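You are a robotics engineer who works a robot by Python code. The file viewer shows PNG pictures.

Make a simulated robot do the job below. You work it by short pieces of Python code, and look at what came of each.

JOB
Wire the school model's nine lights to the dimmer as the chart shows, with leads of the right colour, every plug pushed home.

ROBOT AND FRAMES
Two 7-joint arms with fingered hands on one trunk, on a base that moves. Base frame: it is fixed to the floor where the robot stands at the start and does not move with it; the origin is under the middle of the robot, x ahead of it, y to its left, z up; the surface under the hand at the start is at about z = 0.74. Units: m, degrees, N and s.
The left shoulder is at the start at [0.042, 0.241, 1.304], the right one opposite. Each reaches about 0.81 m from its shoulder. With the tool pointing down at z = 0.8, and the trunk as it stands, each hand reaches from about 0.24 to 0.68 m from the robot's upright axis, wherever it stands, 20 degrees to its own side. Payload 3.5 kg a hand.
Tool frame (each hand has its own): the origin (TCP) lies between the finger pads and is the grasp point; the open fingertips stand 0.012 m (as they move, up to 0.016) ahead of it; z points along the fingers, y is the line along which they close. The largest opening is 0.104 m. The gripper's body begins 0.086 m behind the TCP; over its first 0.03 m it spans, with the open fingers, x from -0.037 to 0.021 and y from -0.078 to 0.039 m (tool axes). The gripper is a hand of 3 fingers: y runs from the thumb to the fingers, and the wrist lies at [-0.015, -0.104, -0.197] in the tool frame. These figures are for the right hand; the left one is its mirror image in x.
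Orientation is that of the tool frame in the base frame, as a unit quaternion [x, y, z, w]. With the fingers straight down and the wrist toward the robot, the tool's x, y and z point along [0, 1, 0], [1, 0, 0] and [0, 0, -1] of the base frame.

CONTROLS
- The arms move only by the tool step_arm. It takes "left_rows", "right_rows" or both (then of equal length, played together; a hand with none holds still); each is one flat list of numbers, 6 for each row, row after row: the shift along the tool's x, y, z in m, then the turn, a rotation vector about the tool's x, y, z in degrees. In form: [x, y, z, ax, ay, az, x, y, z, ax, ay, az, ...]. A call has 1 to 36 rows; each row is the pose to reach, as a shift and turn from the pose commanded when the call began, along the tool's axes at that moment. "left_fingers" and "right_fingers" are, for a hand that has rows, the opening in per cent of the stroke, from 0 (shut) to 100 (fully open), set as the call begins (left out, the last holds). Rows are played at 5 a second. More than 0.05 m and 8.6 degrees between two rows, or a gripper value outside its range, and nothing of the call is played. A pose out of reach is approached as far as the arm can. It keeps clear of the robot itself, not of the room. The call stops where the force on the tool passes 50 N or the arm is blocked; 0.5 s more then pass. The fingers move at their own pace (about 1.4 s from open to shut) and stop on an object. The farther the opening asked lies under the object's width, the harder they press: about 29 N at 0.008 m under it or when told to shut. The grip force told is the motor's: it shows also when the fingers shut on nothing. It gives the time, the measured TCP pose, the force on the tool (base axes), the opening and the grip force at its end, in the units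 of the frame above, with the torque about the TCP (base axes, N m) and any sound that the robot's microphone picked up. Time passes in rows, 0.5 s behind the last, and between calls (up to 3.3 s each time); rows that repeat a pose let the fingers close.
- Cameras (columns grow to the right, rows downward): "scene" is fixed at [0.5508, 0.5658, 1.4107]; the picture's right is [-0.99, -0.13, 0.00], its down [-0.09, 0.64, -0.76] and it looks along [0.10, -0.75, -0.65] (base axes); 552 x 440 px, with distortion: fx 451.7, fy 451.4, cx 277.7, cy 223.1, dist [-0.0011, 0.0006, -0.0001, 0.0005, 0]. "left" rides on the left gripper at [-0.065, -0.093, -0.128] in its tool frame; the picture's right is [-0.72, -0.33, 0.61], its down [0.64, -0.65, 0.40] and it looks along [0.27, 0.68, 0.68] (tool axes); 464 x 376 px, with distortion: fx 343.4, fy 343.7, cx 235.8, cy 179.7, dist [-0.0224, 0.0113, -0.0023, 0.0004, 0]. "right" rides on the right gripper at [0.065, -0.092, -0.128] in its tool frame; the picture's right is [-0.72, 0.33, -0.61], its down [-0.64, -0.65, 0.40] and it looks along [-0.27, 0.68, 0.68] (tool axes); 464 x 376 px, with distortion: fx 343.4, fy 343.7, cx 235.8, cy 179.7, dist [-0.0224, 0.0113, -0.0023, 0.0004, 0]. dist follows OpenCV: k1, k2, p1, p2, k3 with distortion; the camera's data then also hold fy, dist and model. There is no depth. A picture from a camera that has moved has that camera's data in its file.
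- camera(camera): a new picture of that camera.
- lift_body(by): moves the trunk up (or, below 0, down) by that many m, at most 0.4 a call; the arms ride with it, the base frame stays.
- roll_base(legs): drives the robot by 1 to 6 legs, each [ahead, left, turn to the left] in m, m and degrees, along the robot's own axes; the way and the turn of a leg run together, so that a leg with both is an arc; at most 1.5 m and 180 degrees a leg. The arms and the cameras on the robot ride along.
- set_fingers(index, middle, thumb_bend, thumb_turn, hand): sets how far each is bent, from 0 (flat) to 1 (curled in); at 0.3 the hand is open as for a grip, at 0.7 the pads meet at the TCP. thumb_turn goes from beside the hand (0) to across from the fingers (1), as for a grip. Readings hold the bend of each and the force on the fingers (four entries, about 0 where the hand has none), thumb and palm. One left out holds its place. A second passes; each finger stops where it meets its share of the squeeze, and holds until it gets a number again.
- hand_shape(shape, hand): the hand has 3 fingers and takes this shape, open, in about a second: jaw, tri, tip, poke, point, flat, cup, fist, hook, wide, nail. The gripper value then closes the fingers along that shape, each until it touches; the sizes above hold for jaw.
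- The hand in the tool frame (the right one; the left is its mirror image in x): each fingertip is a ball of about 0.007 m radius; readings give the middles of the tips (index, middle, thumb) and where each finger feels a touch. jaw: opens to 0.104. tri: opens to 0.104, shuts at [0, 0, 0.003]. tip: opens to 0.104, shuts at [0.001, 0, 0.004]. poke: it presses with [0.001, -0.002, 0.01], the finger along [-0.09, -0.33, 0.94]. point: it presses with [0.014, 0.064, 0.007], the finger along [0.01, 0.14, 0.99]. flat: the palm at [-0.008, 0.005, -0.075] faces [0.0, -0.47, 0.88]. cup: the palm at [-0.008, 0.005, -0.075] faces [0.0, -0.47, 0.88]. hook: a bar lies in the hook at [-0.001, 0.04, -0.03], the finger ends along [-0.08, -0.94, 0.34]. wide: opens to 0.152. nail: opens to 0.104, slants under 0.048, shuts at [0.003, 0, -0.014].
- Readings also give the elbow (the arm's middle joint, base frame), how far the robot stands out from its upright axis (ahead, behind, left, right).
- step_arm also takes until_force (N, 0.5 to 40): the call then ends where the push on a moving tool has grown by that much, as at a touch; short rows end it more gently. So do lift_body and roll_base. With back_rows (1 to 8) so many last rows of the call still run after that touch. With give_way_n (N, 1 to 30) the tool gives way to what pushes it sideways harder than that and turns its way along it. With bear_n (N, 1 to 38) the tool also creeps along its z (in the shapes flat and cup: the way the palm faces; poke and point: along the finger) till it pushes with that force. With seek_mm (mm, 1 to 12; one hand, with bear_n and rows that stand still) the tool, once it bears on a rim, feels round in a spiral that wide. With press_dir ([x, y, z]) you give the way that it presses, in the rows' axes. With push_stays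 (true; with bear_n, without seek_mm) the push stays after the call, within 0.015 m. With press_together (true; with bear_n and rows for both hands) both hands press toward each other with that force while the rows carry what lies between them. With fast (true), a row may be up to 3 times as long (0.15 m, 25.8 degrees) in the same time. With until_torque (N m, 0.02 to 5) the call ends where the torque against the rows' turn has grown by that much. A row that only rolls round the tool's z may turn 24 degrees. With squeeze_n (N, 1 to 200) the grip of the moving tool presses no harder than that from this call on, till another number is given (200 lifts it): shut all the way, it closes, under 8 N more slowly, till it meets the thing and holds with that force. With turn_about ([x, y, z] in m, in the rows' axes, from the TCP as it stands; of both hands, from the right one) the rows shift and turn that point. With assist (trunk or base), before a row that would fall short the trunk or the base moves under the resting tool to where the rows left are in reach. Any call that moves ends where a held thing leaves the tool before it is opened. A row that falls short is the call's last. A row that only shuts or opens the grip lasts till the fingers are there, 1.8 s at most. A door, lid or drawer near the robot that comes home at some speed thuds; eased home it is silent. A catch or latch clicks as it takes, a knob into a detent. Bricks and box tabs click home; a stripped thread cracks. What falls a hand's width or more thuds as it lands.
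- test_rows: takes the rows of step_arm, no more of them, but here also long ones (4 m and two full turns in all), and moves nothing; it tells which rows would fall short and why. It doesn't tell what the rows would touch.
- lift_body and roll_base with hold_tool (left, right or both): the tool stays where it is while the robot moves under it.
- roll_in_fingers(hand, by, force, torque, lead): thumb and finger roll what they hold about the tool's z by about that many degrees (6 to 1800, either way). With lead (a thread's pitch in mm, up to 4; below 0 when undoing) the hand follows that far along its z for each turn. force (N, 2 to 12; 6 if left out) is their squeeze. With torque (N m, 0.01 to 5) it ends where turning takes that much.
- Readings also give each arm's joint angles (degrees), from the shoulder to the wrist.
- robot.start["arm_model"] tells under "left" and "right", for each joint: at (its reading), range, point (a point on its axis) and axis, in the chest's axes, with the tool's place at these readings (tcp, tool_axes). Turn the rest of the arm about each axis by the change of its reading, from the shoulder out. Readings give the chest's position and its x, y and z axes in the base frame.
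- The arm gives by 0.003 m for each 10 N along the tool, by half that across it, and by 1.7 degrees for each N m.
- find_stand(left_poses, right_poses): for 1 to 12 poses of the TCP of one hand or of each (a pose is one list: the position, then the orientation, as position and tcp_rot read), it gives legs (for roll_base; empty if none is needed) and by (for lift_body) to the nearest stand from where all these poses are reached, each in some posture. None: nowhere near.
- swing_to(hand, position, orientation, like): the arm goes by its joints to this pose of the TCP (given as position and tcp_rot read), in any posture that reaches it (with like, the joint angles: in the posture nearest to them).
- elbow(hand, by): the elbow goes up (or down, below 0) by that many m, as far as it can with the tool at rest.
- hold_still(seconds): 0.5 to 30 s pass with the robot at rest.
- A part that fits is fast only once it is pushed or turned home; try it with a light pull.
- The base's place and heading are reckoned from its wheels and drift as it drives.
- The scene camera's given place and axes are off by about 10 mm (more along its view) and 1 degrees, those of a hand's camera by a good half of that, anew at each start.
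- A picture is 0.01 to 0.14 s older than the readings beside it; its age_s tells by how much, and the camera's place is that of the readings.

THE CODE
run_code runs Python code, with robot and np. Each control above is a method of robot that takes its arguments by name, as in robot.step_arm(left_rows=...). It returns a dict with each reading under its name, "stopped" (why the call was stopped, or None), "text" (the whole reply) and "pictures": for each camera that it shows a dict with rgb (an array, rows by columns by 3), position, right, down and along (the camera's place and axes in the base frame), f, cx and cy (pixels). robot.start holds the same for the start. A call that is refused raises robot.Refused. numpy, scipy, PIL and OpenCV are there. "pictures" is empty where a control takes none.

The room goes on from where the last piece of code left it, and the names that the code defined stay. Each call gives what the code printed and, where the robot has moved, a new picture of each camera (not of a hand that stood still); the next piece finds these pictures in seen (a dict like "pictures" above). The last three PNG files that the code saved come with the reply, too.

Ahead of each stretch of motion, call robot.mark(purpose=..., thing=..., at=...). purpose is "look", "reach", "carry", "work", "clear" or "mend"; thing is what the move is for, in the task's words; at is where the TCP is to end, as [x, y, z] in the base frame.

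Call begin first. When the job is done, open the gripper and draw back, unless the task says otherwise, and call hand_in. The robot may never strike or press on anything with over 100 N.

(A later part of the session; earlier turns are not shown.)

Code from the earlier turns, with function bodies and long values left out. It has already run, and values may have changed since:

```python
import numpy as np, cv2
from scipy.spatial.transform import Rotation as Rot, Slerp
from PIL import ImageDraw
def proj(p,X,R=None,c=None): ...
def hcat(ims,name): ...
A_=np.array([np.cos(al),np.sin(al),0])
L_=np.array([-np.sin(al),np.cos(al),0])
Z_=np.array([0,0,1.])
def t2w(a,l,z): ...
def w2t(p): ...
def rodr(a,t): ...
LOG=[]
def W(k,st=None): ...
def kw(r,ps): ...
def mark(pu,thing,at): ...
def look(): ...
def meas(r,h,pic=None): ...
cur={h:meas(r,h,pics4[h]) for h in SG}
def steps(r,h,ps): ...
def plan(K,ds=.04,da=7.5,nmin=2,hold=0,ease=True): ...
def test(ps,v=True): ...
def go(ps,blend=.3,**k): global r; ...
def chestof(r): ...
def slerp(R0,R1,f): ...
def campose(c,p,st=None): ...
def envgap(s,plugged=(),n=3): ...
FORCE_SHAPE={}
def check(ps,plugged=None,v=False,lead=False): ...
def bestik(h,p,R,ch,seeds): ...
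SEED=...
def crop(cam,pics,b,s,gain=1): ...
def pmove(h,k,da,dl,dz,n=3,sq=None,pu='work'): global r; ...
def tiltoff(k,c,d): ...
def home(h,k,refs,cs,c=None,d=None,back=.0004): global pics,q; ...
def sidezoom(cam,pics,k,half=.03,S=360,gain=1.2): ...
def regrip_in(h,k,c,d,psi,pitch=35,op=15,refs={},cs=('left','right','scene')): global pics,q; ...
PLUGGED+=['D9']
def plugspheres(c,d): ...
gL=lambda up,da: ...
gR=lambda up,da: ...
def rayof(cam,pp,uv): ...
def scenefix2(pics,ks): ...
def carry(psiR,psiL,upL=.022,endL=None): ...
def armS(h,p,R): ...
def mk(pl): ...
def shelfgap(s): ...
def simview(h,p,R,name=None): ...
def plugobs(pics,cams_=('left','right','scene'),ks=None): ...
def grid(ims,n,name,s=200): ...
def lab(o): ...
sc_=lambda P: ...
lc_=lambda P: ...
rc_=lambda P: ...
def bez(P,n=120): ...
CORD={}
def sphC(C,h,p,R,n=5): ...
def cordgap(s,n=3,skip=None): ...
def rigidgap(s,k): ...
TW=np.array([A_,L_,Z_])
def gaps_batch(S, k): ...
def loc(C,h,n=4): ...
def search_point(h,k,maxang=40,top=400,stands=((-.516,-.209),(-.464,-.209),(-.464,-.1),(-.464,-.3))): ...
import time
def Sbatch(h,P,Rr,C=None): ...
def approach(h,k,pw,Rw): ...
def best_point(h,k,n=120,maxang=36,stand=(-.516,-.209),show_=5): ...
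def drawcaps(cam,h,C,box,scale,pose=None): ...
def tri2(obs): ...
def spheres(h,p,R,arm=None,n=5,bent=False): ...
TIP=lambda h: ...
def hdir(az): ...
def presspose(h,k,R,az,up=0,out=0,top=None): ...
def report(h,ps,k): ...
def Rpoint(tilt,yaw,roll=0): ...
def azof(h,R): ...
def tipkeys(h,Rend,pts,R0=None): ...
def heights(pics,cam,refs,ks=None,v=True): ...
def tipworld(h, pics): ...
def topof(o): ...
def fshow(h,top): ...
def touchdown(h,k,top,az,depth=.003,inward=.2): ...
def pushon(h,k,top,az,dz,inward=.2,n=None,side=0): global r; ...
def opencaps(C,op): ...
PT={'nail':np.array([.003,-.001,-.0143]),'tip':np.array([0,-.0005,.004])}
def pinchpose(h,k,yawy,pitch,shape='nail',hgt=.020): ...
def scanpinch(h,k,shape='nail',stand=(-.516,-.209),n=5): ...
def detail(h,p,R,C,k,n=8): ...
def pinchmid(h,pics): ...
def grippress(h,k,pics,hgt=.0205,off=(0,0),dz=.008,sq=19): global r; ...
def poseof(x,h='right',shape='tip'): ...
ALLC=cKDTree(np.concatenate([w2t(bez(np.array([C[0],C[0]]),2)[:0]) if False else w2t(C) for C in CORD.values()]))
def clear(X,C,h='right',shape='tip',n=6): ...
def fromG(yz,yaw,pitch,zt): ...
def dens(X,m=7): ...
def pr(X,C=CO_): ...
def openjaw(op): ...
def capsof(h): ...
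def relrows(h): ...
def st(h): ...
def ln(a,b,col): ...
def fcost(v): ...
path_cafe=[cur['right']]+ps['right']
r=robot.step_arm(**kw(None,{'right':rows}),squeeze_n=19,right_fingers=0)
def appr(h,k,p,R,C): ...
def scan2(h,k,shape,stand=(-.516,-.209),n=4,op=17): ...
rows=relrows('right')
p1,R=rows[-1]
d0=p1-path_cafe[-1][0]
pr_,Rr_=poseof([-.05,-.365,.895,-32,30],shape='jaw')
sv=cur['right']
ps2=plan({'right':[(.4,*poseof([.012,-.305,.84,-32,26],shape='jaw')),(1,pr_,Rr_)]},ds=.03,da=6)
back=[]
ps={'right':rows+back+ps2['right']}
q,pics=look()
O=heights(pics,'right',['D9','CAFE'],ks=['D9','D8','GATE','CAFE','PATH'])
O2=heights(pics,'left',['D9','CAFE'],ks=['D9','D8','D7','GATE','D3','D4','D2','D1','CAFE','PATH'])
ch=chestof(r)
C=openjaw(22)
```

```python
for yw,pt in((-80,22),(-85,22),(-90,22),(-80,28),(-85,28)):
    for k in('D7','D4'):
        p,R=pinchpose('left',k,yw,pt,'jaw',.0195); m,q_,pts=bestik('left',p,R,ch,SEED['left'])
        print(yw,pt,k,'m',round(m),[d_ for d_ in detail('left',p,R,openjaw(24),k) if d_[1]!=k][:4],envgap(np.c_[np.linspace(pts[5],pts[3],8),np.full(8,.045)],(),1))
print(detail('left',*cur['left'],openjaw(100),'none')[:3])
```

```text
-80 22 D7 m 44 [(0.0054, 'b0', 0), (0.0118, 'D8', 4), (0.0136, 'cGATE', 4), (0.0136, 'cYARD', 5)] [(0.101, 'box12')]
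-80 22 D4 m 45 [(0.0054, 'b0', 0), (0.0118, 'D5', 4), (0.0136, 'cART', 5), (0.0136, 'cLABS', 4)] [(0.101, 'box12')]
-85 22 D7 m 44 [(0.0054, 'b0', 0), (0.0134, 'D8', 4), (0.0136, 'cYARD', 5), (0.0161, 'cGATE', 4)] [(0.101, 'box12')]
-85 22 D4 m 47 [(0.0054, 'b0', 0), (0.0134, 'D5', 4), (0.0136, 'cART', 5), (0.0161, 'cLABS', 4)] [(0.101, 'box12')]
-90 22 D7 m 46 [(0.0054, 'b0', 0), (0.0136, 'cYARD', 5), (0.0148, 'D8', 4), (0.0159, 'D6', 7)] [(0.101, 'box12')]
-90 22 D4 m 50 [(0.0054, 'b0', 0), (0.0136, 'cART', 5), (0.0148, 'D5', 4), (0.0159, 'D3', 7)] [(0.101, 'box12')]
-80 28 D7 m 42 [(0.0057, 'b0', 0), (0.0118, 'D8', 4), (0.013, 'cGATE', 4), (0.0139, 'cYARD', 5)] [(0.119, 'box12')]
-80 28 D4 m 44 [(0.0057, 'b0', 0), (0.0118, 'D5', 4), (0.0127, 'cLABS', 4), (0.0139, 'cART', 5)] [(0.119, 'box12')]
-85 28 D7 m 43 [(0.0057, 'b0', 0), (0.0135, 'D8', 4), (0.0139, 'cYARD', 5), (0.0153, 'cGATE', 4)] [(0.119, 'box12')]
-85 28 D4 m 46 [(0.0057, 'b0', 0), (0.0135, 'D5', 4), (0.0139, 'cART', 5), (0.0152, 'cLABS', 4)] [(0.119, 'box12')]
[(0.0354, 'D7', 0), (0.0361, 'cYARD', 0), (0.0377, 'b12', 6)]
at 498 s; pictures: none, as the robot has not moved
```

```python
p7,R7=pinchpose('left','D7',-84,23,'jaw',.0195); f7=np.r_[R7[:2,2],0]; f7/=np.linalg.norm(f7)
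FORCE_SHAPE['left']='jaw'
K={'left':[(.72,p7-.04*f7+.012*Z_,slerp(cur['left'][1],R7,.95)),(1,p7,R7)]}
ps=plan(K,ds=.02,da=8); check(ps,plugged=[k for k in PLUGGED if k!='D7']); ok=test(ps); FORCE_SHAPE.pop('left')
gs=[detail('left',p_,R_,openjaw(max(24,100-12*i)),'none')[0] for i,(p_,R_) in enumerate(ps['left'])]; print(gs)
if ok and min(g_[0] for g_ in gs)>.003:
    mark('reach','plug in dimmer 7, to press it fully home',p7)
    r=robot.hand_shape(shape='jaw',hand='left'); LOG.append(r)
    go(ps,left_fingers=24); st('left'); q,pics=look()
    O=heights(pics,'left',['D9','CAFE','D8'],ks=['D9','D8','D7','D6','D5','GATE','CAFE','PATH','ART','YARD'])
    print('pinch rel socket',(TW@(pinchmid('left',pics)-W('D7'))*1e3).round(1))
```

```text
20 rows; hand gap 0.19 joint margin 19.1
    left env [((0.005, 19), 'box0'), ((0.02, 19), 'D8'), ((0.025, 19), 'D6')] arch [((0.004, 18), 'YARD'), ((0.021, 19), 'GATE')]
20 rows: every row is in reach
[(0.0348, 'D7', 0), (0.0381, 'b12', 6), (0.0397, 'b12', 6), (0.0393, 'b0', 0), (0.0384, 'b0', 0), (0.0371, 'b0', 0), (0.0354, 'b0', 0), (0.0328, 'b0', 0), (0.0299, 'b0', 0), (0.0268, 'b0', 0), (0.0239, 'b0', 0), (0.0213, 'b0', 0), (0.0194, 'b0', 0), (0.0182, 'b0', 0), (0.0167, 'b0', 0), (0.0143, 'b0', 0), (0.0113, 'D7', 5), (0.0083, 'D7', 5), (0.0066, 'D7', 6), (0.0055, 'b0', 0)]
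   None [] F [-0.2  0.5 -0.4] tcp [-0.0039 -0.1132  0.7971] w 0.025 g 0.1 [0.1, 0.1, 0.0, 0.1, 0.0, 0.1] 
      tips [[-0.0056, 0.0202, 0.0043], [0.0103, 0.0199, 0.004], [0.0001, -0.0195, 0.0032]] touch None
Traceback (most recent call last):
  File "code293", line 4, in heights
    fx=viewfix(cam,pics[cam],ob); O=plugobs(pics,(cam,),ks); print(cam,'fix',(fx[:3]*1e3).round(1),np.degrees(fx[3:]).round(2),list(ob))
  File "code28", line 7, in viewfix
    s=least_squares(f,np.zeros(6),x_scale=.001,loss='soft_l1',f_scale=2); p['fix']=s.x; return s.x
  File "code28", line 6, in <lambda>
    f=lambda e:np.r_[((proj(p,Xw,Rot.from_rotvec(e[3:]).as_matrix()@R,cc_+e[:3])-uv)/.3).ravel(),e[:3]/.001,e[3:]/.002]
                       ~~~~^^^^^^^^^^^^^^^^^^^^^^^^^^^^^^^^^^^^^^^^^^^^^^^^^^^^^
  File "code2", line 12, in proj
    Y=(np.atleast_2d(X)-c)@R
       ~~~~~~~~~~~~~~~~^~
ValueError: operands could not be broadcast together with shapes (1,0) (3,)
at 503 s; pictures: scene, left
```

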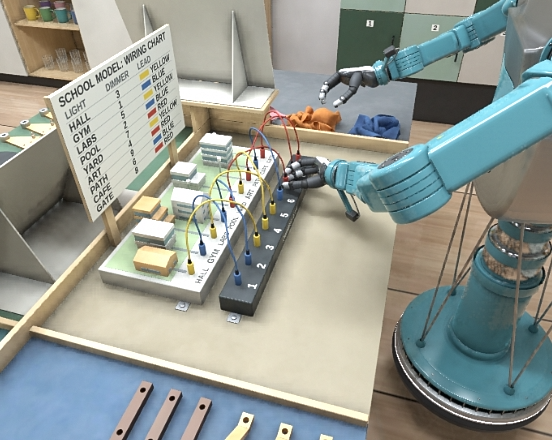

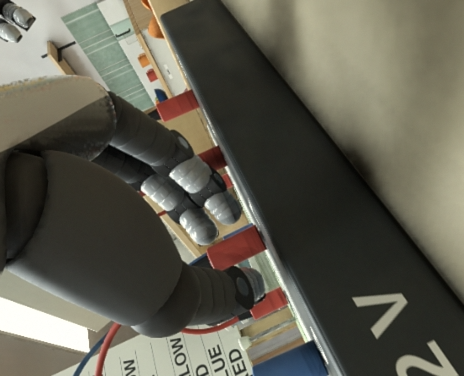

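```python
pics['left'].pop('fix',None); print('cam',w2t(campose('left',pics['left'])[1]))
print('pinch rel socket',(TW@(pinchmid('left',pics)-W('D7'))*1e3).round(1))
O=plugobs(pics,('left',),['D9','D8','D7','D6','PATH'])
for o in O:
    b=o['c']+.0131*o['d']-W(o['k']); print(o['k'],round(o['sc']),'lat',round(b@o['e1']*1e3,1),'up',round((b@o['e2'])/o['e2'][2]*1e3,1),'cup',round(((o['c']-W(o['k'])-.0131*Z_)@o['e2'])/o['e2'][2]*1e3,1))
hcat([sidezoom('left',pics,k,gain=1.5,S=480) for k in('D6','PATH','D7','D8','D9')],'a.png')
```

```text
cam [-0.1464 -0.0403  0.7845]
pinch rel socket [-1.4 -1.1 13.9]
D9 40 lat 0.4 up -0.5 cup -0.5
D8 17 lat 0.6 up -0.0 cup -0.0
D7 32 lat 0.9 up 1.0 cup 0.9
PATH 28 lat 1.0 up 1.4 cup 1.4
at 503 s; pictures: a.png
```

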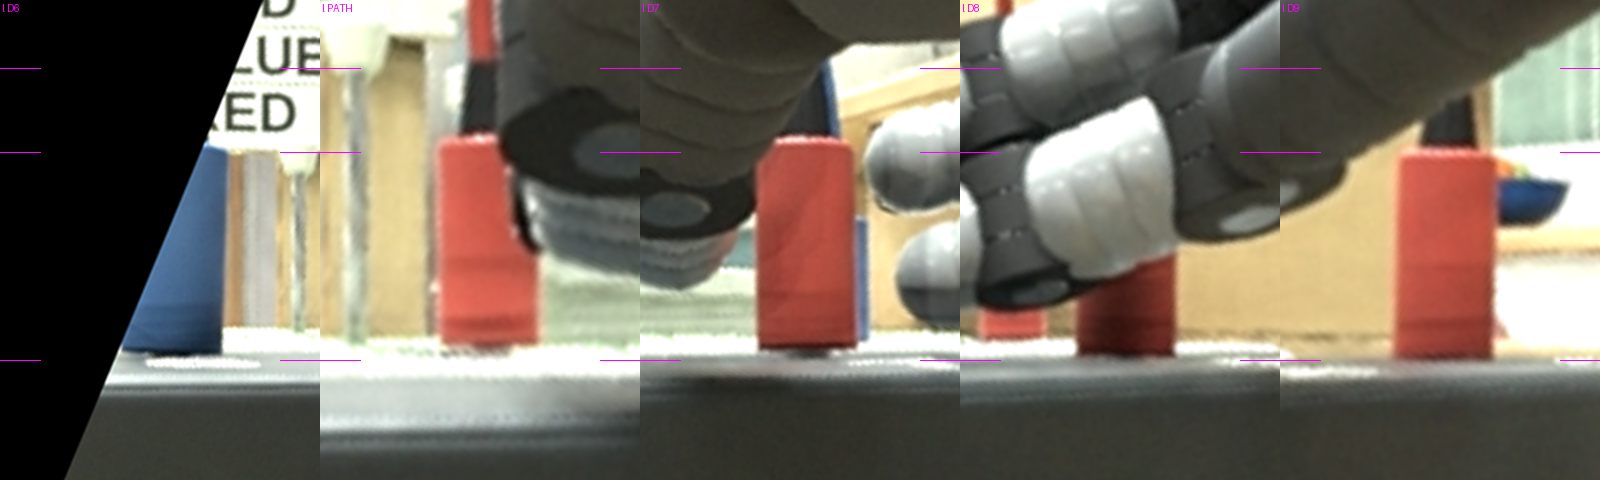

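```python
def jawpress(h,k,dv,dz=.008,sq=19):
    global r
    p,R=cur[h]; rows=[(p+dv,R)]*3+[(p+dv-dz*Z_*u,R) for u in(.2,.45,.7,1)]
    mark('work',f'press the plug in {k} fully home',rows[-1][0])
    r=robot.step_arm(**kw(None,{h:rows}),squeeze_n=sq,**{h+'_fingers':0}); LOG.append(r); cur[h]=rows[-1] if not r['stopped'] else meas(r,h); st(h)
def rawups(cam,ks):
    pics[cam].pop('fix',None); O=plugobs(pics,(cam,),ks)
    for o in O:
        b=o['c']+.0131*o['d']-W(o['k']); print('  ',o['k'],round(o['sc']),'lat',round(b@o['e1']*1e3,1),'up',round((b@o['e2'])/o['e2'][2]*1e3,1),'cup',round(((o['c']-W(o['k'])-.0131*Z_)@o['e2'])/o['e2'][2]*1e3,1),'d',np.round([o['d']@A_,o['d']@L_],3))
    return O
jawpress('left','D7',.0003*L_+.0008*Z_)
q,pics=look(); O=rawups('left',['D9','D8','D7','PATH'])
hcat([sidezoom('left',pics,k,gain=1.5,S=480) for k in('D6','PATH','D7','D8','D9')],'a.png')
```

```text
None [] F [-2.2 -1.  11.1] tcp [-0.0055 -0.114   0.7963] w 0.0066 g 18.8 [11.1, 7.7, 0.1, 0.1, 19.4, 0.0] 
      tips [[-0.0062, 0.0092, 0.0033], [0.0107, 0.0107, 0.0045], [0.0007, -0.0112, 0.0031]] touch [[-0.0063, 0.0066, 0.0045], [0.0114, 0.0064, 0.0029], [0.0016, -0.0062, 0.0044]]
   D9 29 lat 0.5 up -0.5 cup -0.5 d [0.007 0.015]
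   D8 14 lat 0.8 up -0.1 cup -0.1 d [-0.01  -0.009]
   D7 16 lat 0.9 up 0.1 cup 0.1 d [-0.009  0.038]
   PATH 30 lat 1.5 up 0.7 cup 0.7 d [-0.009  0.014]
at 506 s; pictures: scene, left, a.png
```

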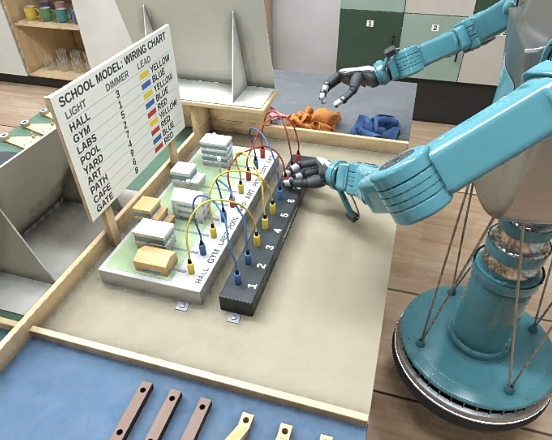

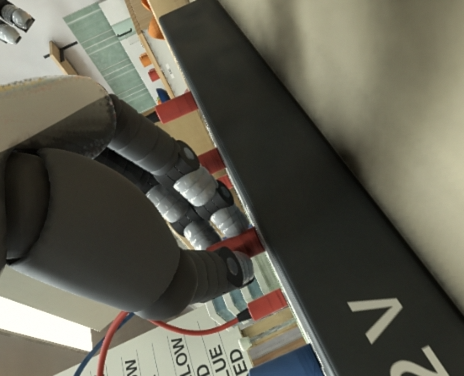

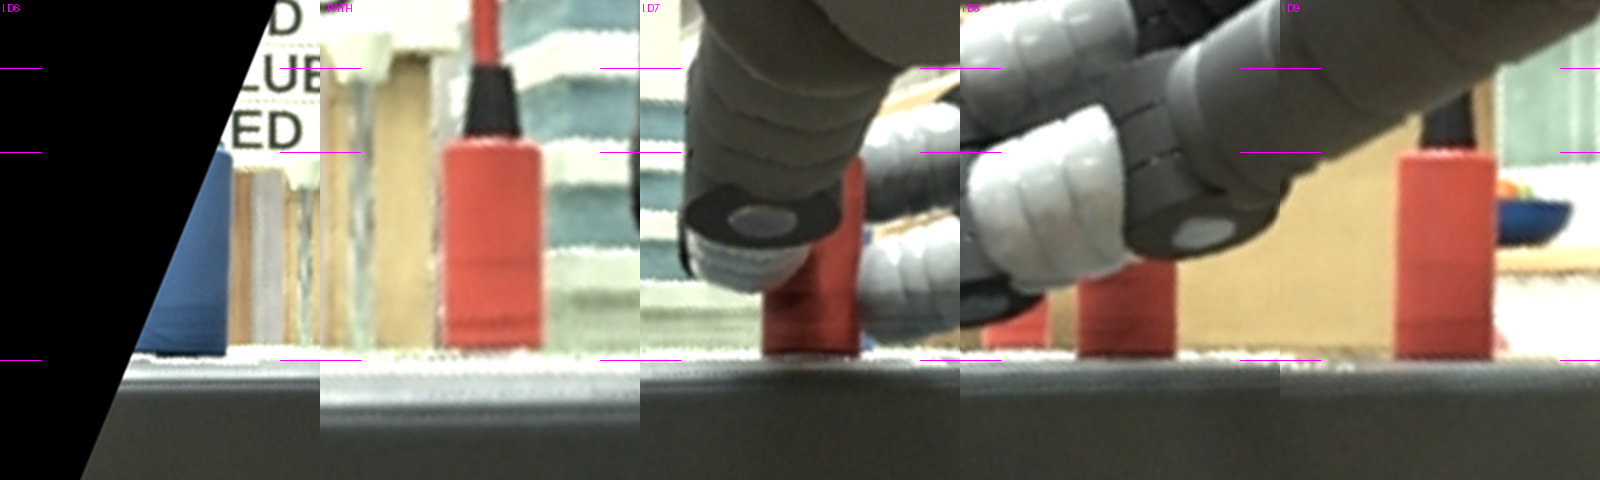

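```python
def leave_to(h,keys,ds=.025,da=7):
    rows=relrows(h); p1,R=rows[-1]; sv=cur[h]; cur[h]=rows[-1]; ps2=plan({h:keys(p1,R)},ds=ds,da=da); cur[h]=sv
    return {h:rows[:2]+rows[2:]*1+ps2[h]}
p4,R4=pinchpose('left','D4',-84,23,'jaw',.0200); p4=p4-.0003*L_
ps=leave_to('left',lambda p1,R:[(.24,p1-.028*f7+.007*Z_,R),(.5,(p1+p4)/2-.045*f7+.012*Z_,R),(.76,p4-.028*f7+.006*Z_,R4),(1,p4,R4)],ds=.026)
ok=test(ps); gs=[detail('left',p_,R_,openjaw(24),'none')[0] for p_,R_ in ps['left']]; print(gs)
if ok and min(g_[0] for g_ in gs[2:])>.002:
    mark('reach','plug in dimmer 4, to press it fully home',p4)
    go(ps,left_fingers=24); st('left'); q,pics=look()
    print('pinch rel socket',(TW@(pinchmid('left',pics)-W('D4'))*1e3).round(1))
    ks=['D3','LABS','POOL','D4','YARD','D5','ART','D6','D7']; O=rawups('left',ks)
    hcat([sidezoom('left',pics,k,gain=1.4,S=390) for k in ks[2:]],'a.png')
```

```text
24 rows: every row is in reach
[(0.0022, 'b0', 0), (0.0041, 'b0', 0), (0.0041, 'b0', 0), (0.0049, 'b0', 0), (0.0058, 'b0', 0), (0.007, 'b0', 0), (0.0083, 'b0', 0), (0.0096, 'b0', 0), (0.011, 'b0', 0), (0.0125, 'b0', 0), (0.0143, 'b0', 0), (0.0159, 'b0', 0), (0.017, 'b0', 0), (0.0174, 'b0', 0), (0.0163, 'b0', 0), (0.0147, 'b0', 0), (0.0132, 'b0', 0), (0.0119, 'b0', 0), (0.0108, 'b0', 0), (0.0096, 'b0', 0), (0.0085, 'b0', 0), (0.0075, 'D4', 6), (0.0063, 'D4', 6), (0.0057, 'D4', 6)]
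   None [] F [-0.3  0.1  0.8] tcp [-0.0044  0.0549  0.7986] w 0.0235 g 0.0 [0.0, 0.0, 0.0, 0.1, 0.0, 0.0] 
      tips [[-0.0065, 0.0186, 0.0037], [0.0113, 0.0196, 0.0038], [-0.0006, -0.021, 0.0032]] touch None
pinch rel socket [-2.8  0.4 14.9]
   POOL 28 lat 1.0 up 1.6 cup 1.6 d [0.008 0.032]
   D4 34 lat 1.1 up 2.3 cup 2.3 d [-0.027  0.048]
   YARD 22 lat 0.3 up -0.3 cup -0.3 d [-0.036 -0.015]
   D5 20 lat 0.6 up 1.0 cup 1.0 d [-0.023  0.016]
   ART 15 lat 0.5 up 1.8 cup 1.8 d [-0.044 -0.038]
   D6 32 lat 0.7 up 1.6 cup 1.6 d [-0.012  0.039]
   D7 46 lat 0.3 up 1.0 cup 1.0 d [-0.002 -0.007]
at 511 s; pictures: scene, left, a.png
```

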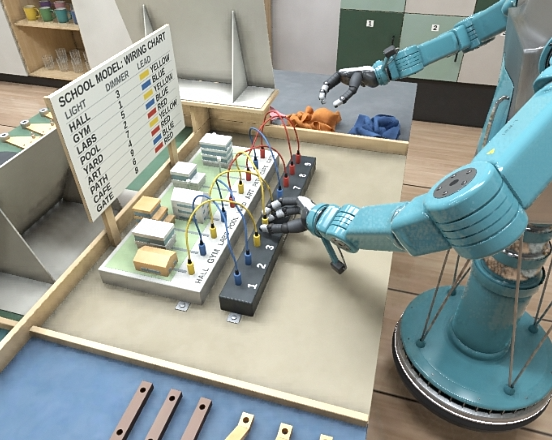

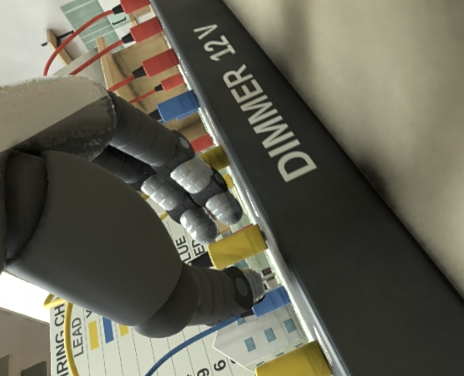

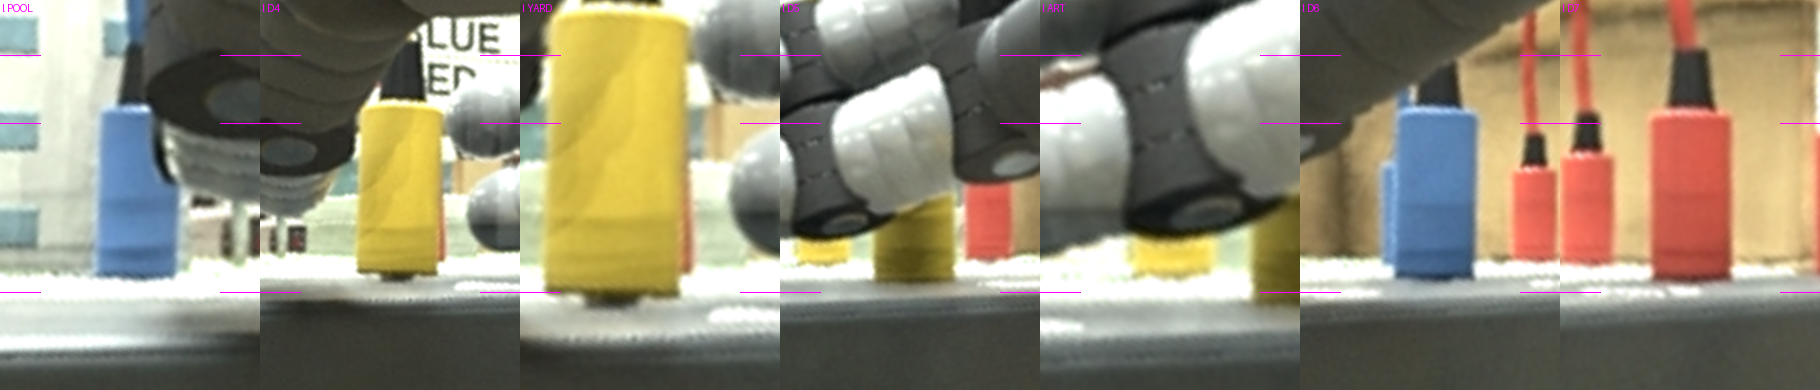

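```python
jawpress('left','D4',.0012*A_-.0011*L_+.0006*Z_)
q,pics=look(); O=rawups('left',['POOL','D4','D5','D6','D7','D8','D9'])
hcat([sidezoom('left',pics,k,gain=1.4,S=390) for k in ['D3','POOL','D4','D5','D6','D7','D8']],'a.png')
```

```text
None [] F [-0.7 -0.8  6.7] tcp [-0.0032  0.0524  0.796 ] w 0.0072 g 19.1 [12.6, 6.1, 0.0, 0.0, 18.1, 0.0] 
      tips [[-0.0068, 0.0104, 0.0045], [0.0116, 0.0099, 0.0024], [0.0024, -0.0109, 0.0036]] touch [[-0.0062, 0.0046, 0.0044], [0.0102, 0.0061, 0.0012], [0.0007, -0.0068, 0.0028]]
   POOL 31 lat 2.0 up 1.6 cup 1.6 d [-0.006  0.027]
   D4 20 lat 1.6 up 0.5 cup 0.4 d [0.055 0.112]
   D5 15 lat 0.8 up 1.3 cup 1.3 d [-0.015 -0.018]
   D6 22 lat 0.9 up 1.9 cup 1.9 d [ 0.02  -0.017]
   D7 42 lat 0.2 up 1.6 cup 1.6 d [-0.02   0.027]
   D8 44 lat -0.0 up 1.4 cup 1.3 d [-0.026  0.009]
at 513 s; pictures: scene, left, a.png
```

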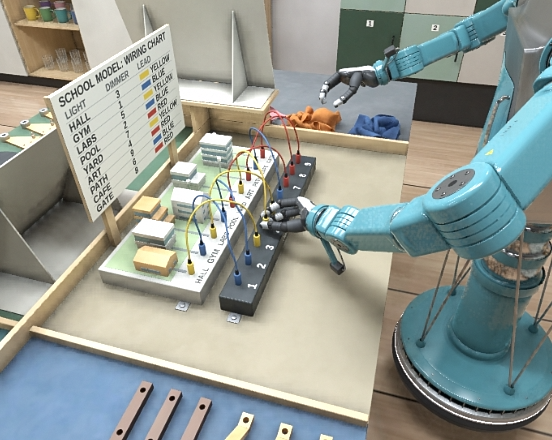

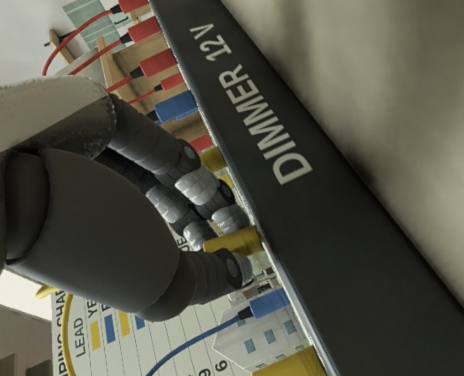

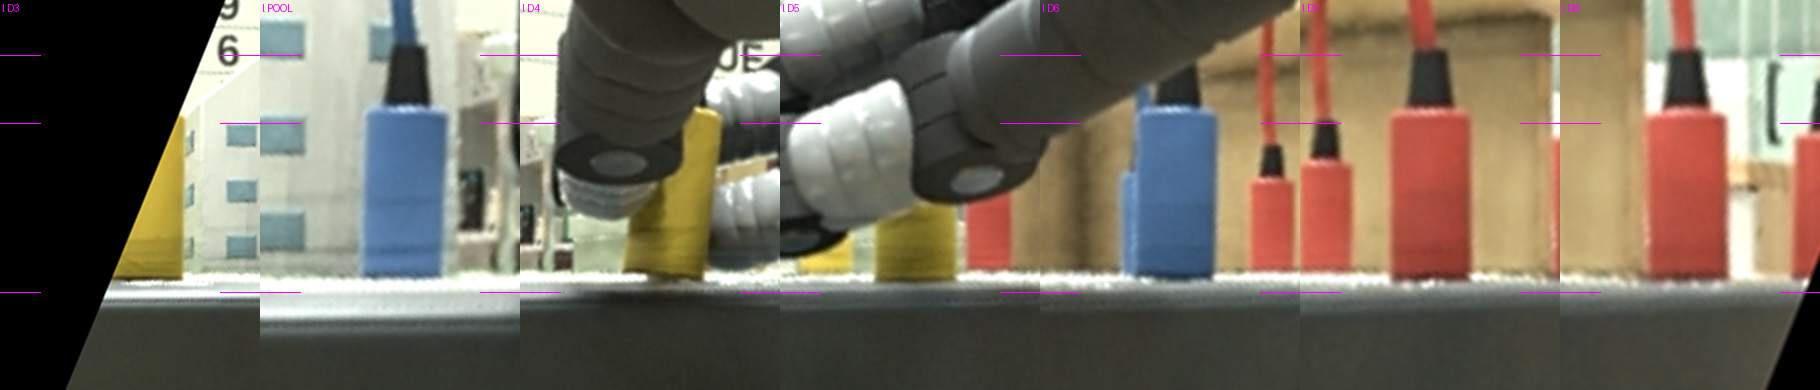

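```python
pmove('left','D4',-.0003,.0028,.002,n=3); 
q,pics=look(); O=rawups('left',['POOL','D4','D5','D6','D7'])
hcat([sidezoom('left',pics,k,gain=1.6,S=450) for k in ['D3','POOL','D4','D5','D6','D7']],'a.png')
```

```text
stage None False F [-0.5 -2.6 11.6] tcp [-0.0029  0.0539  0.7956] g 18.9 [14.6, 6.0] [[-0.0071, 0.0063, 0.0039], [0.0103, 0.0066, 0.0005], [0.0009, -0.006, 0.0019]]
   POOL 28 lat 1.7 up 1.4 cup 1.4 d [0.006 0.024]
   D4 17 lat 1.5 up 0.5 cup 0.4 d [0.029 0.084]
   D5 13 lat 0.6 up 1.3 cup 1.3 d [-0.002 -0.015]
   D6 23 lat 1.0 up 1.8 cup 1.8 d [ 0.003 -0.013]
   D7 42 lat 0.2 up 1.5 cup 1.5 d [-0.013  0.008]
at 514 s; pictures: scene, a.png
```

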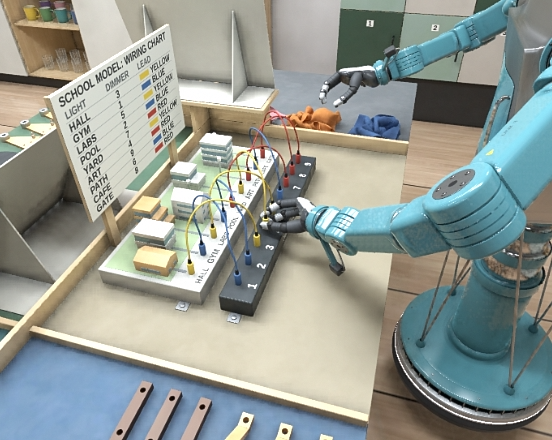

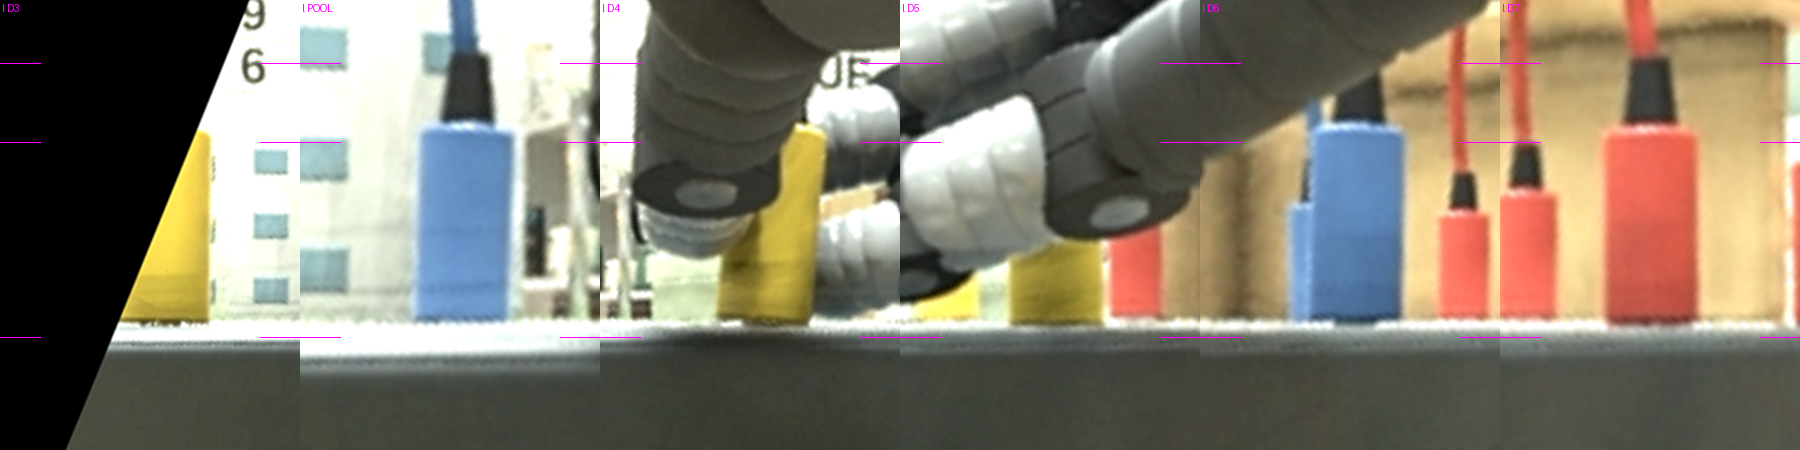

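```python
p,R=cur['left']; gp_=p+R@(PT['jaw']*[-1,1,1]); rows=[]
for u in(.35,.7,1):
    Q=rodr(A_,np.radians(-4.2*u)); rows.append((gp_+Q@(p-gp_)+.0002*u*L_,Q@R))
mark('work','press the plug in D4 fully home',rows[-1][0])
r=robot.step_arm(**kw(None,{'left':rows})); LOG.append(r); cur['left']=rows[-1]; st('left')
q,pics=look(); O=rawups('left',['POOL','D4','D5','D6','D7'])
hcat([sidezoom('left',pics,k,gain=1.6,S=450) for k in ['D3','POOL','D4','D5','D6','D7']],'a.png')
```

```text
None [] F [-0.2 -0.5 11.8] tcp [-0.0026  0.0541  0.7958] w 0.0074 g 18.9 [13.0, 5.9, 0.0, 0.0, 17.9, 0.0] 
      tips [[-0.0074, 0.0106, 0.0033], [0.0112, 0.01, 0.0043], [0.0004, -0.0111, 0.0017]] touch [[-0.0063, 0.0058, 0.0045], [0.01, 0.0059, 0.0005], [0.0001, -0.006, 0.002]]
   POOL 24 lat 1.3 up 3.8 cup 3.8 d [0.029 0.012]
   D4 15 lat 0.9 up 2.0 cup 2.0 d [0.041 0.064]
   D5 14 lat 0.1 up 2.4 cup 2.4 d [0.017 0.005]
   D6 29 lat 0.6 up 2.4 cup 2.4 d [ 0.002 -0.003]
   D7 42 lat 0.0 up 2.4 cup 2.4 d [ 0.014 -0.031]
at 514 s; pictures: scene, left, a.png
```

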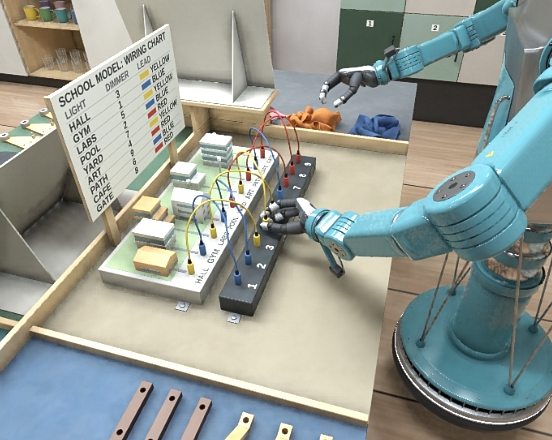

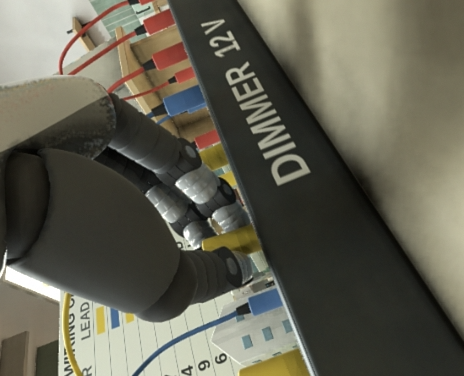

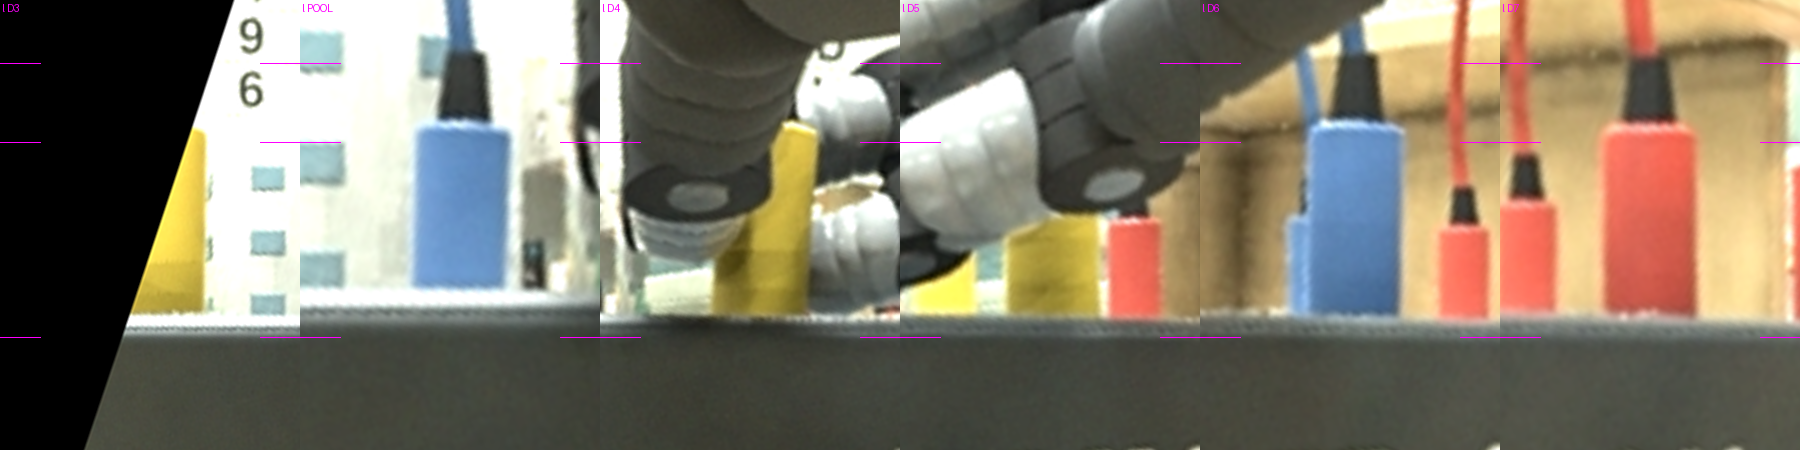

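```python
I=crop('scene',pics,(170,95,320,300),5); dr=ImageDraw.Draw(I); Rc,cc_=campose('scene',pics['scene'])
for k,C in CORD.items():
    for u in (proj(pics['scene'],C[::5],Rc,cc_)-[170,95]+.5)*5: dr.ellipse([u[0]-1.5,u[1]-1.5,u[0]+1.5,u[1]+1.5],fill=(0,255,0))
I.save('a.png')
CJ=openjaw(20); sJ=loc(CJ,'left',7); ch=chestof(r)
def cg(P,Rr,s=sJ):
    S=np.einsum('nij,mj->nmi',Rr,s[:,:3])+P[:,None]; return (ALLC.query(S.reshape(-1,3))[0].reshape(len(P),-1)-s[:,3]-.002)
def scan3(k,n=6):
    G=[(yw,pt) for yw in range(-100,101,5) for pt in np.arange(55,130,2.5)]; PP=[pinchpose('left',k,*g_,'jaw',.0205) for g_ in G]
    P=np.array([w2t(p) for p,R in PP]); Rr=np.array([TW@R for p,R in PP]); g=cg(P,Rr).min(1); rig=gaps_batch(Sbatch('left',P,Rr,CJ),k)[0]; out=[]
    D=np.array([[np.cos(e)*np.cos(a),np.cos(e)*np.sin(a),np.sin(e)] for e in np.radians([45,55,65,75,82]) for a in np.radians(np.arange(0,360,20))]+[[0,0,1]]); ds=np.arange(1,24)*.006
    for i in np.argsort(-(g-(rig<.004)))[:40]:
        if any(abs(G[i][0]-o[1][0])<=5 and abs(G[i][1]-o[1][1])<=2.5 for o in out): continue
        m=bestik('left',*PP[i],ch,SEED['left'][:2])[0]
        if m<10: continue
        Q=(P[i]+D[:,None]*ds[None,:,None]).reshape(-1,3); a=cg(Q,np.broadcast_to(Rr[i],(len(Q),3,3))).min(1).reshape(len(D),-1).min(1)
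        for j in np.argsort(-a)[:8]:
            pe=t2w(*(P[i]+D[j]*.13)); m2=bestik('left',pe,PP[i][1],ch,SEED['left'][:2])[0]
            if m2>3: out.append((min(g[i],a[j]),G[i],g[i],a[j],D[j],m,m2)); break
    out.sort(key=lambda o:-o[0])
    for o in out[:n]: print(k,round(o[0],4),o[1],'static',round(o[2],4),'app',round(o[3],4),o[4].round(2),'m',round(o[5]),round(o[6]),[d_ for d_ in detail('left',*pinchpose('left',k,*o[1],'jaw',.0205),CJ,k) if d_[1]!=k][:3])
    return out
S3={}; t0=time.time()
for k in('YARD','ART','PATH'): S3[k]=scan3(k,4); print(round(time.time()-t0))
```

```text
YARD -0.0121 (85, np.float64(122.5)) static 0.0004 app -0.0121 [-0.54 -0.45  0.71] m 26 11 [(0.0004, 'cCAFE', 11), (0.0023, 'cLABS', 9), (0.0086, 'cPOOL', 2)]
YARD -0.0122 (80, np.float64(117.5)) static 0.0051 app -0.0122 [-0.54 -0.45  0.71] m 26 11 [(0.0045, 'cART', 10), (0.0057, 'cLABS', 9), (0.0058, 'cCAFE', 11)]
YARD -0.0147 (70, np.float64(117.5)) static 0.0014 app -0.0147 [0.21 0.37 0.91] m 32 28 [(0.0012, 'cLABS', 9), (0.0029, 'cART', 10), (0.0062, 'cPOOL', 3)]
6
10
15
at 514 s; pictures: a.png
```

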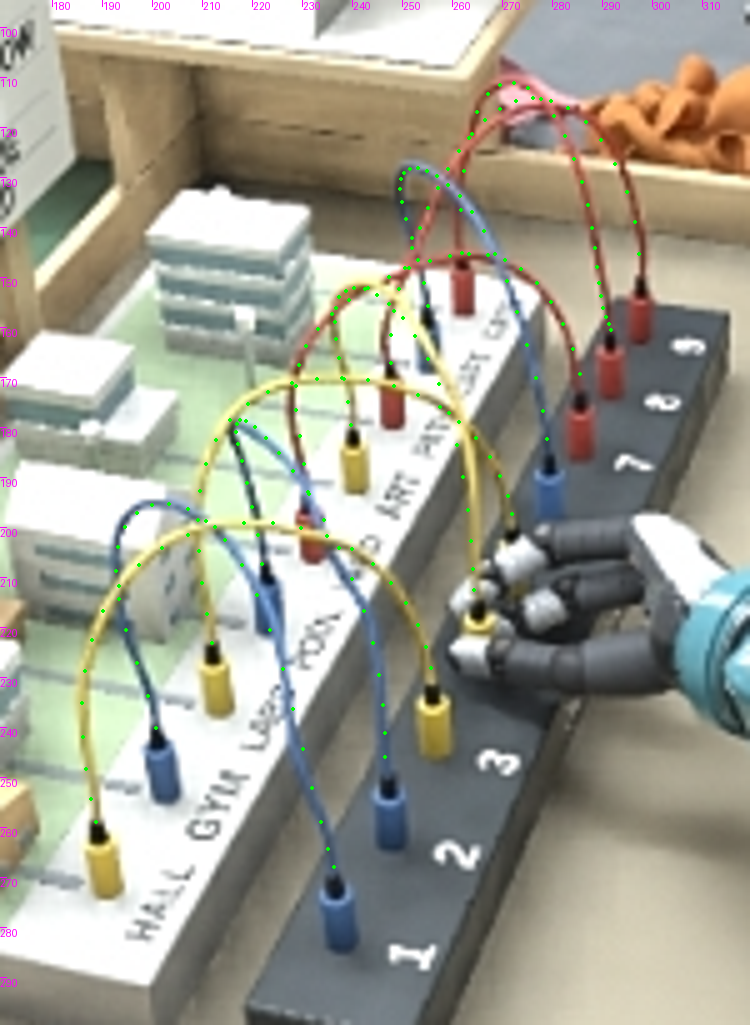

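```python
def scan4(k,ch,n=5,pts=np.arange(45,130,2.5),dist=.12):
    G=[(yw,float(pt)) for yw in range(-110,111,5) for pt in pts]; PP=[pinchpose('left',k,*g_,'jaw',.0205) for g_ in G]
    P=np.array([w2t(p) for p,R in PP]); Rr=np.array([TW@R for p,R in PP]); g=cg(P,Rr).min(1); rig=gaps_batch(Sbatch('left',P,Rr,CJ),k)[0]; out=[]
    D=np.array([[np.cos(e)*np.cos(a),np.cos(e)*np.sin(a),np.sin(e)] for e in np.radians([35,50,62,74,82]) for a in np.radians(np.arange(0,360,20))]+[[0,0,1]]); ds=np.linspace(.006,dist,20)
    wr=P+Rr@np.array([.015,-.104,-.197]); sh=w2t(ch[0]+ch[1]@np.array([.02,.24,0])); okr=np.linalg.norm(wr-sh,axis=1)<.58; tried=[]
    for i in np.argsort(-(g-(rig<.004)-(~okr)))[:260]:
        if g[i]<-.008 or len(tried)>60: break
        if any(abs(G[i][0]-o[0])<=5 and abs(G[i][1]-o[1])<=2.5 for o in tried): continue
        tried.append(G[i]); m=bestik('left',*PP[i],ch,SEED['left'][:2])[0]
        if m<8: continue
        ok=np.linalg.norm(wr[i]+D*dist-sh,axis=1)<.575; Dk=D[ok]
        if not len(Dk): continue
        Q=(P[i]+Dk[:,None]*ds[None,:,None]).reshape(-1,3); a=cg(Q,np.broadcast_to(Rr[i],(len(Q),3,3))).min(1).reshape(len(Dk),-1).min(1)
        for j in np.argsort(-a)[:4]:
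            Qj=P[i]+Dk[j]*ds[::2,None]
            if gaps_batch(Sbatch('left',Qj,np.broadcast_to(Rr[i],(len(Qj),3,3)),CJ),k)[0].min()<.003: continue
            m2=bestik('left',t2w(*(P[i]+Dk[j]*dist)),PP[i][1],ch,SEED['left'][:2])[0]
            if m2>3: out.append((min(g[i],a[j]),G[i],g[i],a[j],Dk[j],m,m2)); break
    out.sort(key=lambda o:-o[0])
    for o in out[:n]: print(k,round(o[0],4),o[1],'static',round(o[2],4),'app',round(o[3],4),o[4].round(2),'m',round(o[5]),round(o[6]),[d_ for d_ in detail('left',*pinchpose('left',k,*o[1],'jaw',.0205),CJ,k) if d_[1]!=k][:3])
    return out
chF=(t2w(-.464,-.209,1.165),chestof(r)[1]); S4={}; t0=time.time()
for k in('YARD','ART','PATH'): S4[k]=scan4(k,chF,4); print(round(time.time()-t0))
```

```text
YARD -0.0052 (-60, 105.0) static -0.0052 app 0.0002 [0.14 0.   0.99] m 23 32 [(-0.0052, 'cLABS', 11), (0.0003, 'cPOOL', 11), (0.0005, 'cYARD', 10)]
YARD -0.0055 (-65, 100.0) static -0.0055 app -0.0023 [ 0.13 -0.05  0.99] m 32 39 [(-0.0066, 'cYARD', 10), (-0.0044, 'cLABS', 11), (0.0017, 'cPOOL', 11)]
YARD -0.0071 (-10, 100.0) static -0.0071 app -0.0025 [0.14 0.24 0.96] m 62 49 [(-0.0073, 'cYARD', 10), (-0.0059, 'cLABS', 11), (-0.0029, 'cART', 10)]
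YARD -0.0072 (20, 62.5) static -0.0072 app -0.0064 [ 0.08 -0.46  0.88] m 29 22 [(-0.0072, 'cCAFE', 11), (-0.0064, 'cART', 9), (-0.0038, 'cYARD', 9)]
12
ART -0.0036 (40, 85.0) static -0.0036 app 0.0011 [0.47 0.   0.88] m 29 29 [(-0.0036, 'cCAFE', 11), (-0.0034, 'cART', 9), (-0.0005, 'cPATH', 13)]
ART -0.004 (0, 80.0) static -0.004 app -0.0014 [ 0.77 -0.28  0.57] m 48 30 [(-0.0049, 'cYARD', 9), (-0.004, 'cCAFE', 10), (0.0035, 'cGATE', 13)]
ART -0.0048 (30, 85.0) static -0.0048 app -0.0033 [0.64 0.   0.77] m 34 31 [(-0.0048, 'cGATE', 13), (-0.0039, 'cCAFE', 10), (-0.0015, 'cART', 9)]
ART -0.0056 (50, 85.0) static -0.0056 app -0.0007 [ 0.36 -0.3   0.88] m 25 22 [(-0.0056, 'cCAFE', 11), (-0.0053, 'cART', 9), (0.0075, 'cPATH', 13)]
27
PATH 0.0048 (-65, 102.5) static 0.0049 app 0.0048 [0.13 0.05 0.99] m 29 37 [(0.0049, 'cART', 11), (0.006, 'cCAFE', 10), (0.0084, 'cPATH', 10)]
PATH 0.0033 (-60, 107.5) static 0.0033 app 0.0067 [0.14 0.   0.99] m 22 32 [(0.0033, 'cART', 11), (0.0069, 'cYARD', 11), (0.0109, 'b1', 5)]
PATH 0.0014 (-40, 95.0) static 0.0014 app 0.005 [0.6  0.22 0.77] m 49 39 [(0.0014, 'cYARD', 11), (0.0032, 'cCAFE', 10), (0.0066, 'cART', 11)]
PATH 0.0013 (-30, 97.5) static 0.0013 app 0.0031 [0.49 0.41 0.77] m 49 47 [(0.0013, 'cYARD', 11), (0.0029, 'cCAFE', 10), (0.0085, 'cART', 11)]
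43
at 514 s; pictures: none, as the robot has not moved
```

```python
GP={'YARD':(-61,106),'PATH':(-64,104),'ART':(40,85)}; AD={'YARD':np.array([.14,0,.99]),'PATH':np.array([.13,.03,.99]),'ART':np.array([.47,0,.88])}
PZ={k:pinchpose('left',k,*GP[k],'jaw',.0205) for k in GP}; UP={k:(PZ[k][0]+TW.T@AD[k]*.15,PZ[k][1]) for k in GP}
for k in GP:
    print(k,[round(bestik('left',*x,c_,SEED['left'])[0]) for c_ in(chestof(r),chF) for x in(PZ[k],UP[k])],[d_ for d_ in detail('left',*PZ[k],CJ,k) if d_[1]!=k][:4],[d_ for d_ in detail('left',PZ[k][0]-.004*Z_,PZ[k][1],openjaw(10),k) if d_[1]!=k][:3])
p,R=cur['left']
ps={'left':[(p-.04*f7+.02*Z_,R),(t2w(-.05,.03,.96),slerp(R,PZ['YARD'][1],.6)),UP['YARD'],PZ['YARD'],UP['YARD'],UP['PATH'],PZ['PATH'],UP['PATH'],UP['ART'],PZ['ART']]}
print(robot.test_rows(**kw(None,ps))['text'][:1200])
def q7(p,R): return [float(v) for v in np.r_[p,Rot.from_matrix(R).as_quat()]]
fs=robot.find_stand(left_poses=[q7(*x) for k in GP for x in(PZ[k],UP[k])]); print(fs['text'][:600])
```

```text
YARD [-41, -35, 9, 23] [(-0.0036, 'cLABS', 11), (0.0019, 'cPOOL', 11), (0.0019, 'cYARD', 10), (0.0111, 'b1', 5)] [(-0.0066, 'cLABS', 11), (-0.0012, 'cPOOL', 11), (0.0005, 'cYARD', 10)]
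PATH [-33, -33, 26, 33] [(0.0049, 'cART', 11), (0.0083, 'cCAFE', 10), (0.009, 'cYARD', 11), (0.0106, 'cPATH', 10)] [(0.0021, 'cART', 11), (0.0061, 'cYARD', 11), (0.0074, 'b1', 5)]
ART [26, -22, 29, 28] [(-0.0036, 'cCAFE', 11), (-0.0034, 'cART', 9), (-0.0005, 'cPATH', 13), (0.0026, 'cGATE', 13)] [(-0.0075, 'cCAFE', 11), (-0.0051, 'cART', 9), (-0.004, 'cPATH', 13)]
left hand would fall short: row 3, 4, 5, 6, 7, 8, 9, 10 (row 3: the arm is stretched; short by 0.03 m and 6.0 degrees; another posture of the arm reaches the last pose; with assist the robot looks for a place from which the rows are in reach)
left fingertips at the last pose, as now bent (base frame): [[0.787, -0.28, 0.799], [0.777, -0.264, 0.8], [0.765, -0.284, 0.801]]
legs: [[0.075, 0.075, 0.0], [0.0, 0.0, -15.0]]
by: -0.1
at 514 s; pictures: scene
```

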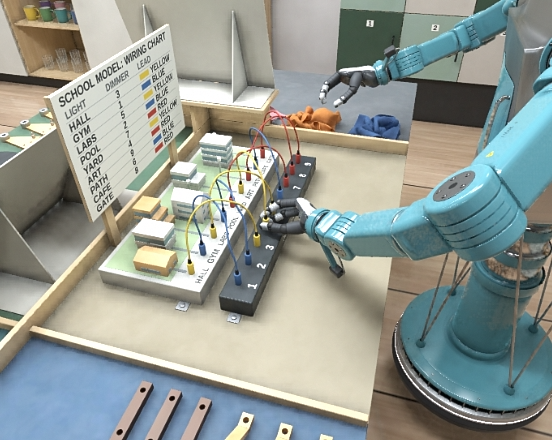

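```python
u=[]
for e in [robot.start]+LOG:
    if 'chest position' not in e: continue
    x,y,hd=e['robot x, y, heading']; c=np.array(e['chest position']); f=np.array([np.cos(np.radians(hd)),np.sin(np.radians(hd))]); t=(round(c[2],2),round(float((c[:2]-[x,y])@f),3),round(float(np.degrees(np.arcsin(-e['chest axes'][0][2])))))
    if not u or abs(t[0]-u[-1][0])>.015: u.append(t)
print(u)
for a,l,z in((-.464,-.209,1.165),(-.464,-.16,1.165),(-.464,-.12,1.165),(-.45,-.16,1.165),(-.44,-.16,1.165),(-.464,-.16,1.1)):
    c_=(t2w(a,l,z),chestof(r)[1]); print((a,l,z),{k:[round(bestik('left',*x,c_,SEED['left'])[0]) for x in(PZ[k],UP[k])] for k in GP})
```

```text
[(np.float64(1.31), 0.021, 4), (np.float64(1.21), 0.044, 7), (np.float64(1.17), 0.057, 9)]
(-0.464, -0.209, 1.165) {'YARD': [9, 23], 'PATH': [26, 33], 'ART': [29, 28]}
(-0.464, -0.16, 1.165) {'YARD': [24, 30], 'PATH': [19, 29], 'ART': [28, 17]}
(-0.464, -0.12, 1.165) {'YARD': [26, 32], 'PATH': [-3, 20], 'ART': [21, -5]}
(-0.45, -0.16, 1.165) {'YARD': [38, 39], 'PATH': [33, 36], 'ART': [26, 22]}
(-0.44, -0.16, 1.165) {'YARD': [45, 38], 'PATH': [36, 38], 'ART': [24, 25]}
(-0.464, -0.16, 1.1) {'YARD': [40, 29], 'PATH': [34, 28], 'ART': [23, 17]}
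at 514 s; pictures: none, as the robot has not moved
```

```python
RY=PZ['YARD'][1]; ptj=PT['jaw']*[-1,1,1]
def mids(pts,R0,R1): return [(u,t2w(*c)-slerp(R0,R1,f)@ptj,slerp(R0,R1,f)) for u,c,f in pts]
ps=leave_to('left',lambda p1,R:[(.2,p1-.028*f7+.008*Z_,R)]+mids([(.55,(-.06,.035,.875),.35),(1,(-.02,-.02,.955),.85)],R,RY),ds=.03,da=8)
ok=test(ps); check(ps,plugged=[k for k in PLUGGED if k!='D4']); gs=[detail('left',p_,R_,openjaw(22),'none')[0] for p_,R_ in ps['left']]; print(gs)
sh=.058*A_+.029*L_; pe,Re=ps['left'][-1]
print([detail('left',pe+sh*u,Re,openjaw(22),'none')[0] for u in(0,.3,.6,1)],[detail('right',cur['right'][0]+sh*u,cur['right'][1],openjaw(32),'none')[0] for u in(0,.5,1)])
```

```text
18 rows: every row is in reach
18 rows; hand gap 0.308 joint margin 19.1
    left env [((0.002, 0), 'box0'), ((0.017, 0), 'box12'), ((0.019, 0), 'D5')] arch [((0.006, 3), 'ART'), ((0.021, 1), 'LABS')]
[(0.0028, 'b0', 0), (0.0037, 'D4', 6), (0.0037, 'D4', 6), (0.0048, 'D4', 6), (0.0067, 'b0', 0), (0.0097, 'b0', 0), (0.0142, 'b0', 0), (0.0254, 'b0', 0), (0.0381, 'cART', 5), (0.0466, 'cART', 5), (0.052, 'cART', 5), (0.054, 'cART', 5), (0.0557, 'cART', 5), (0.0571, 'cART', 5), (0.0585, 'cART', 5), (0.0598, 'cART', 5), (0.0611, 'cART', 5), (0.0623, 'cART', 5)]
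[(0.0623, 'cART', 5), (0.0465, 'cART', 5), (0.0329, 'cART', 5), (0.0229, 'cART', 5)] [(0.0917, 'b10', 5), (0.0959, 'b10', 5), (0.0776, 'b13', 0)]
at 514 s; pictures: scene
```

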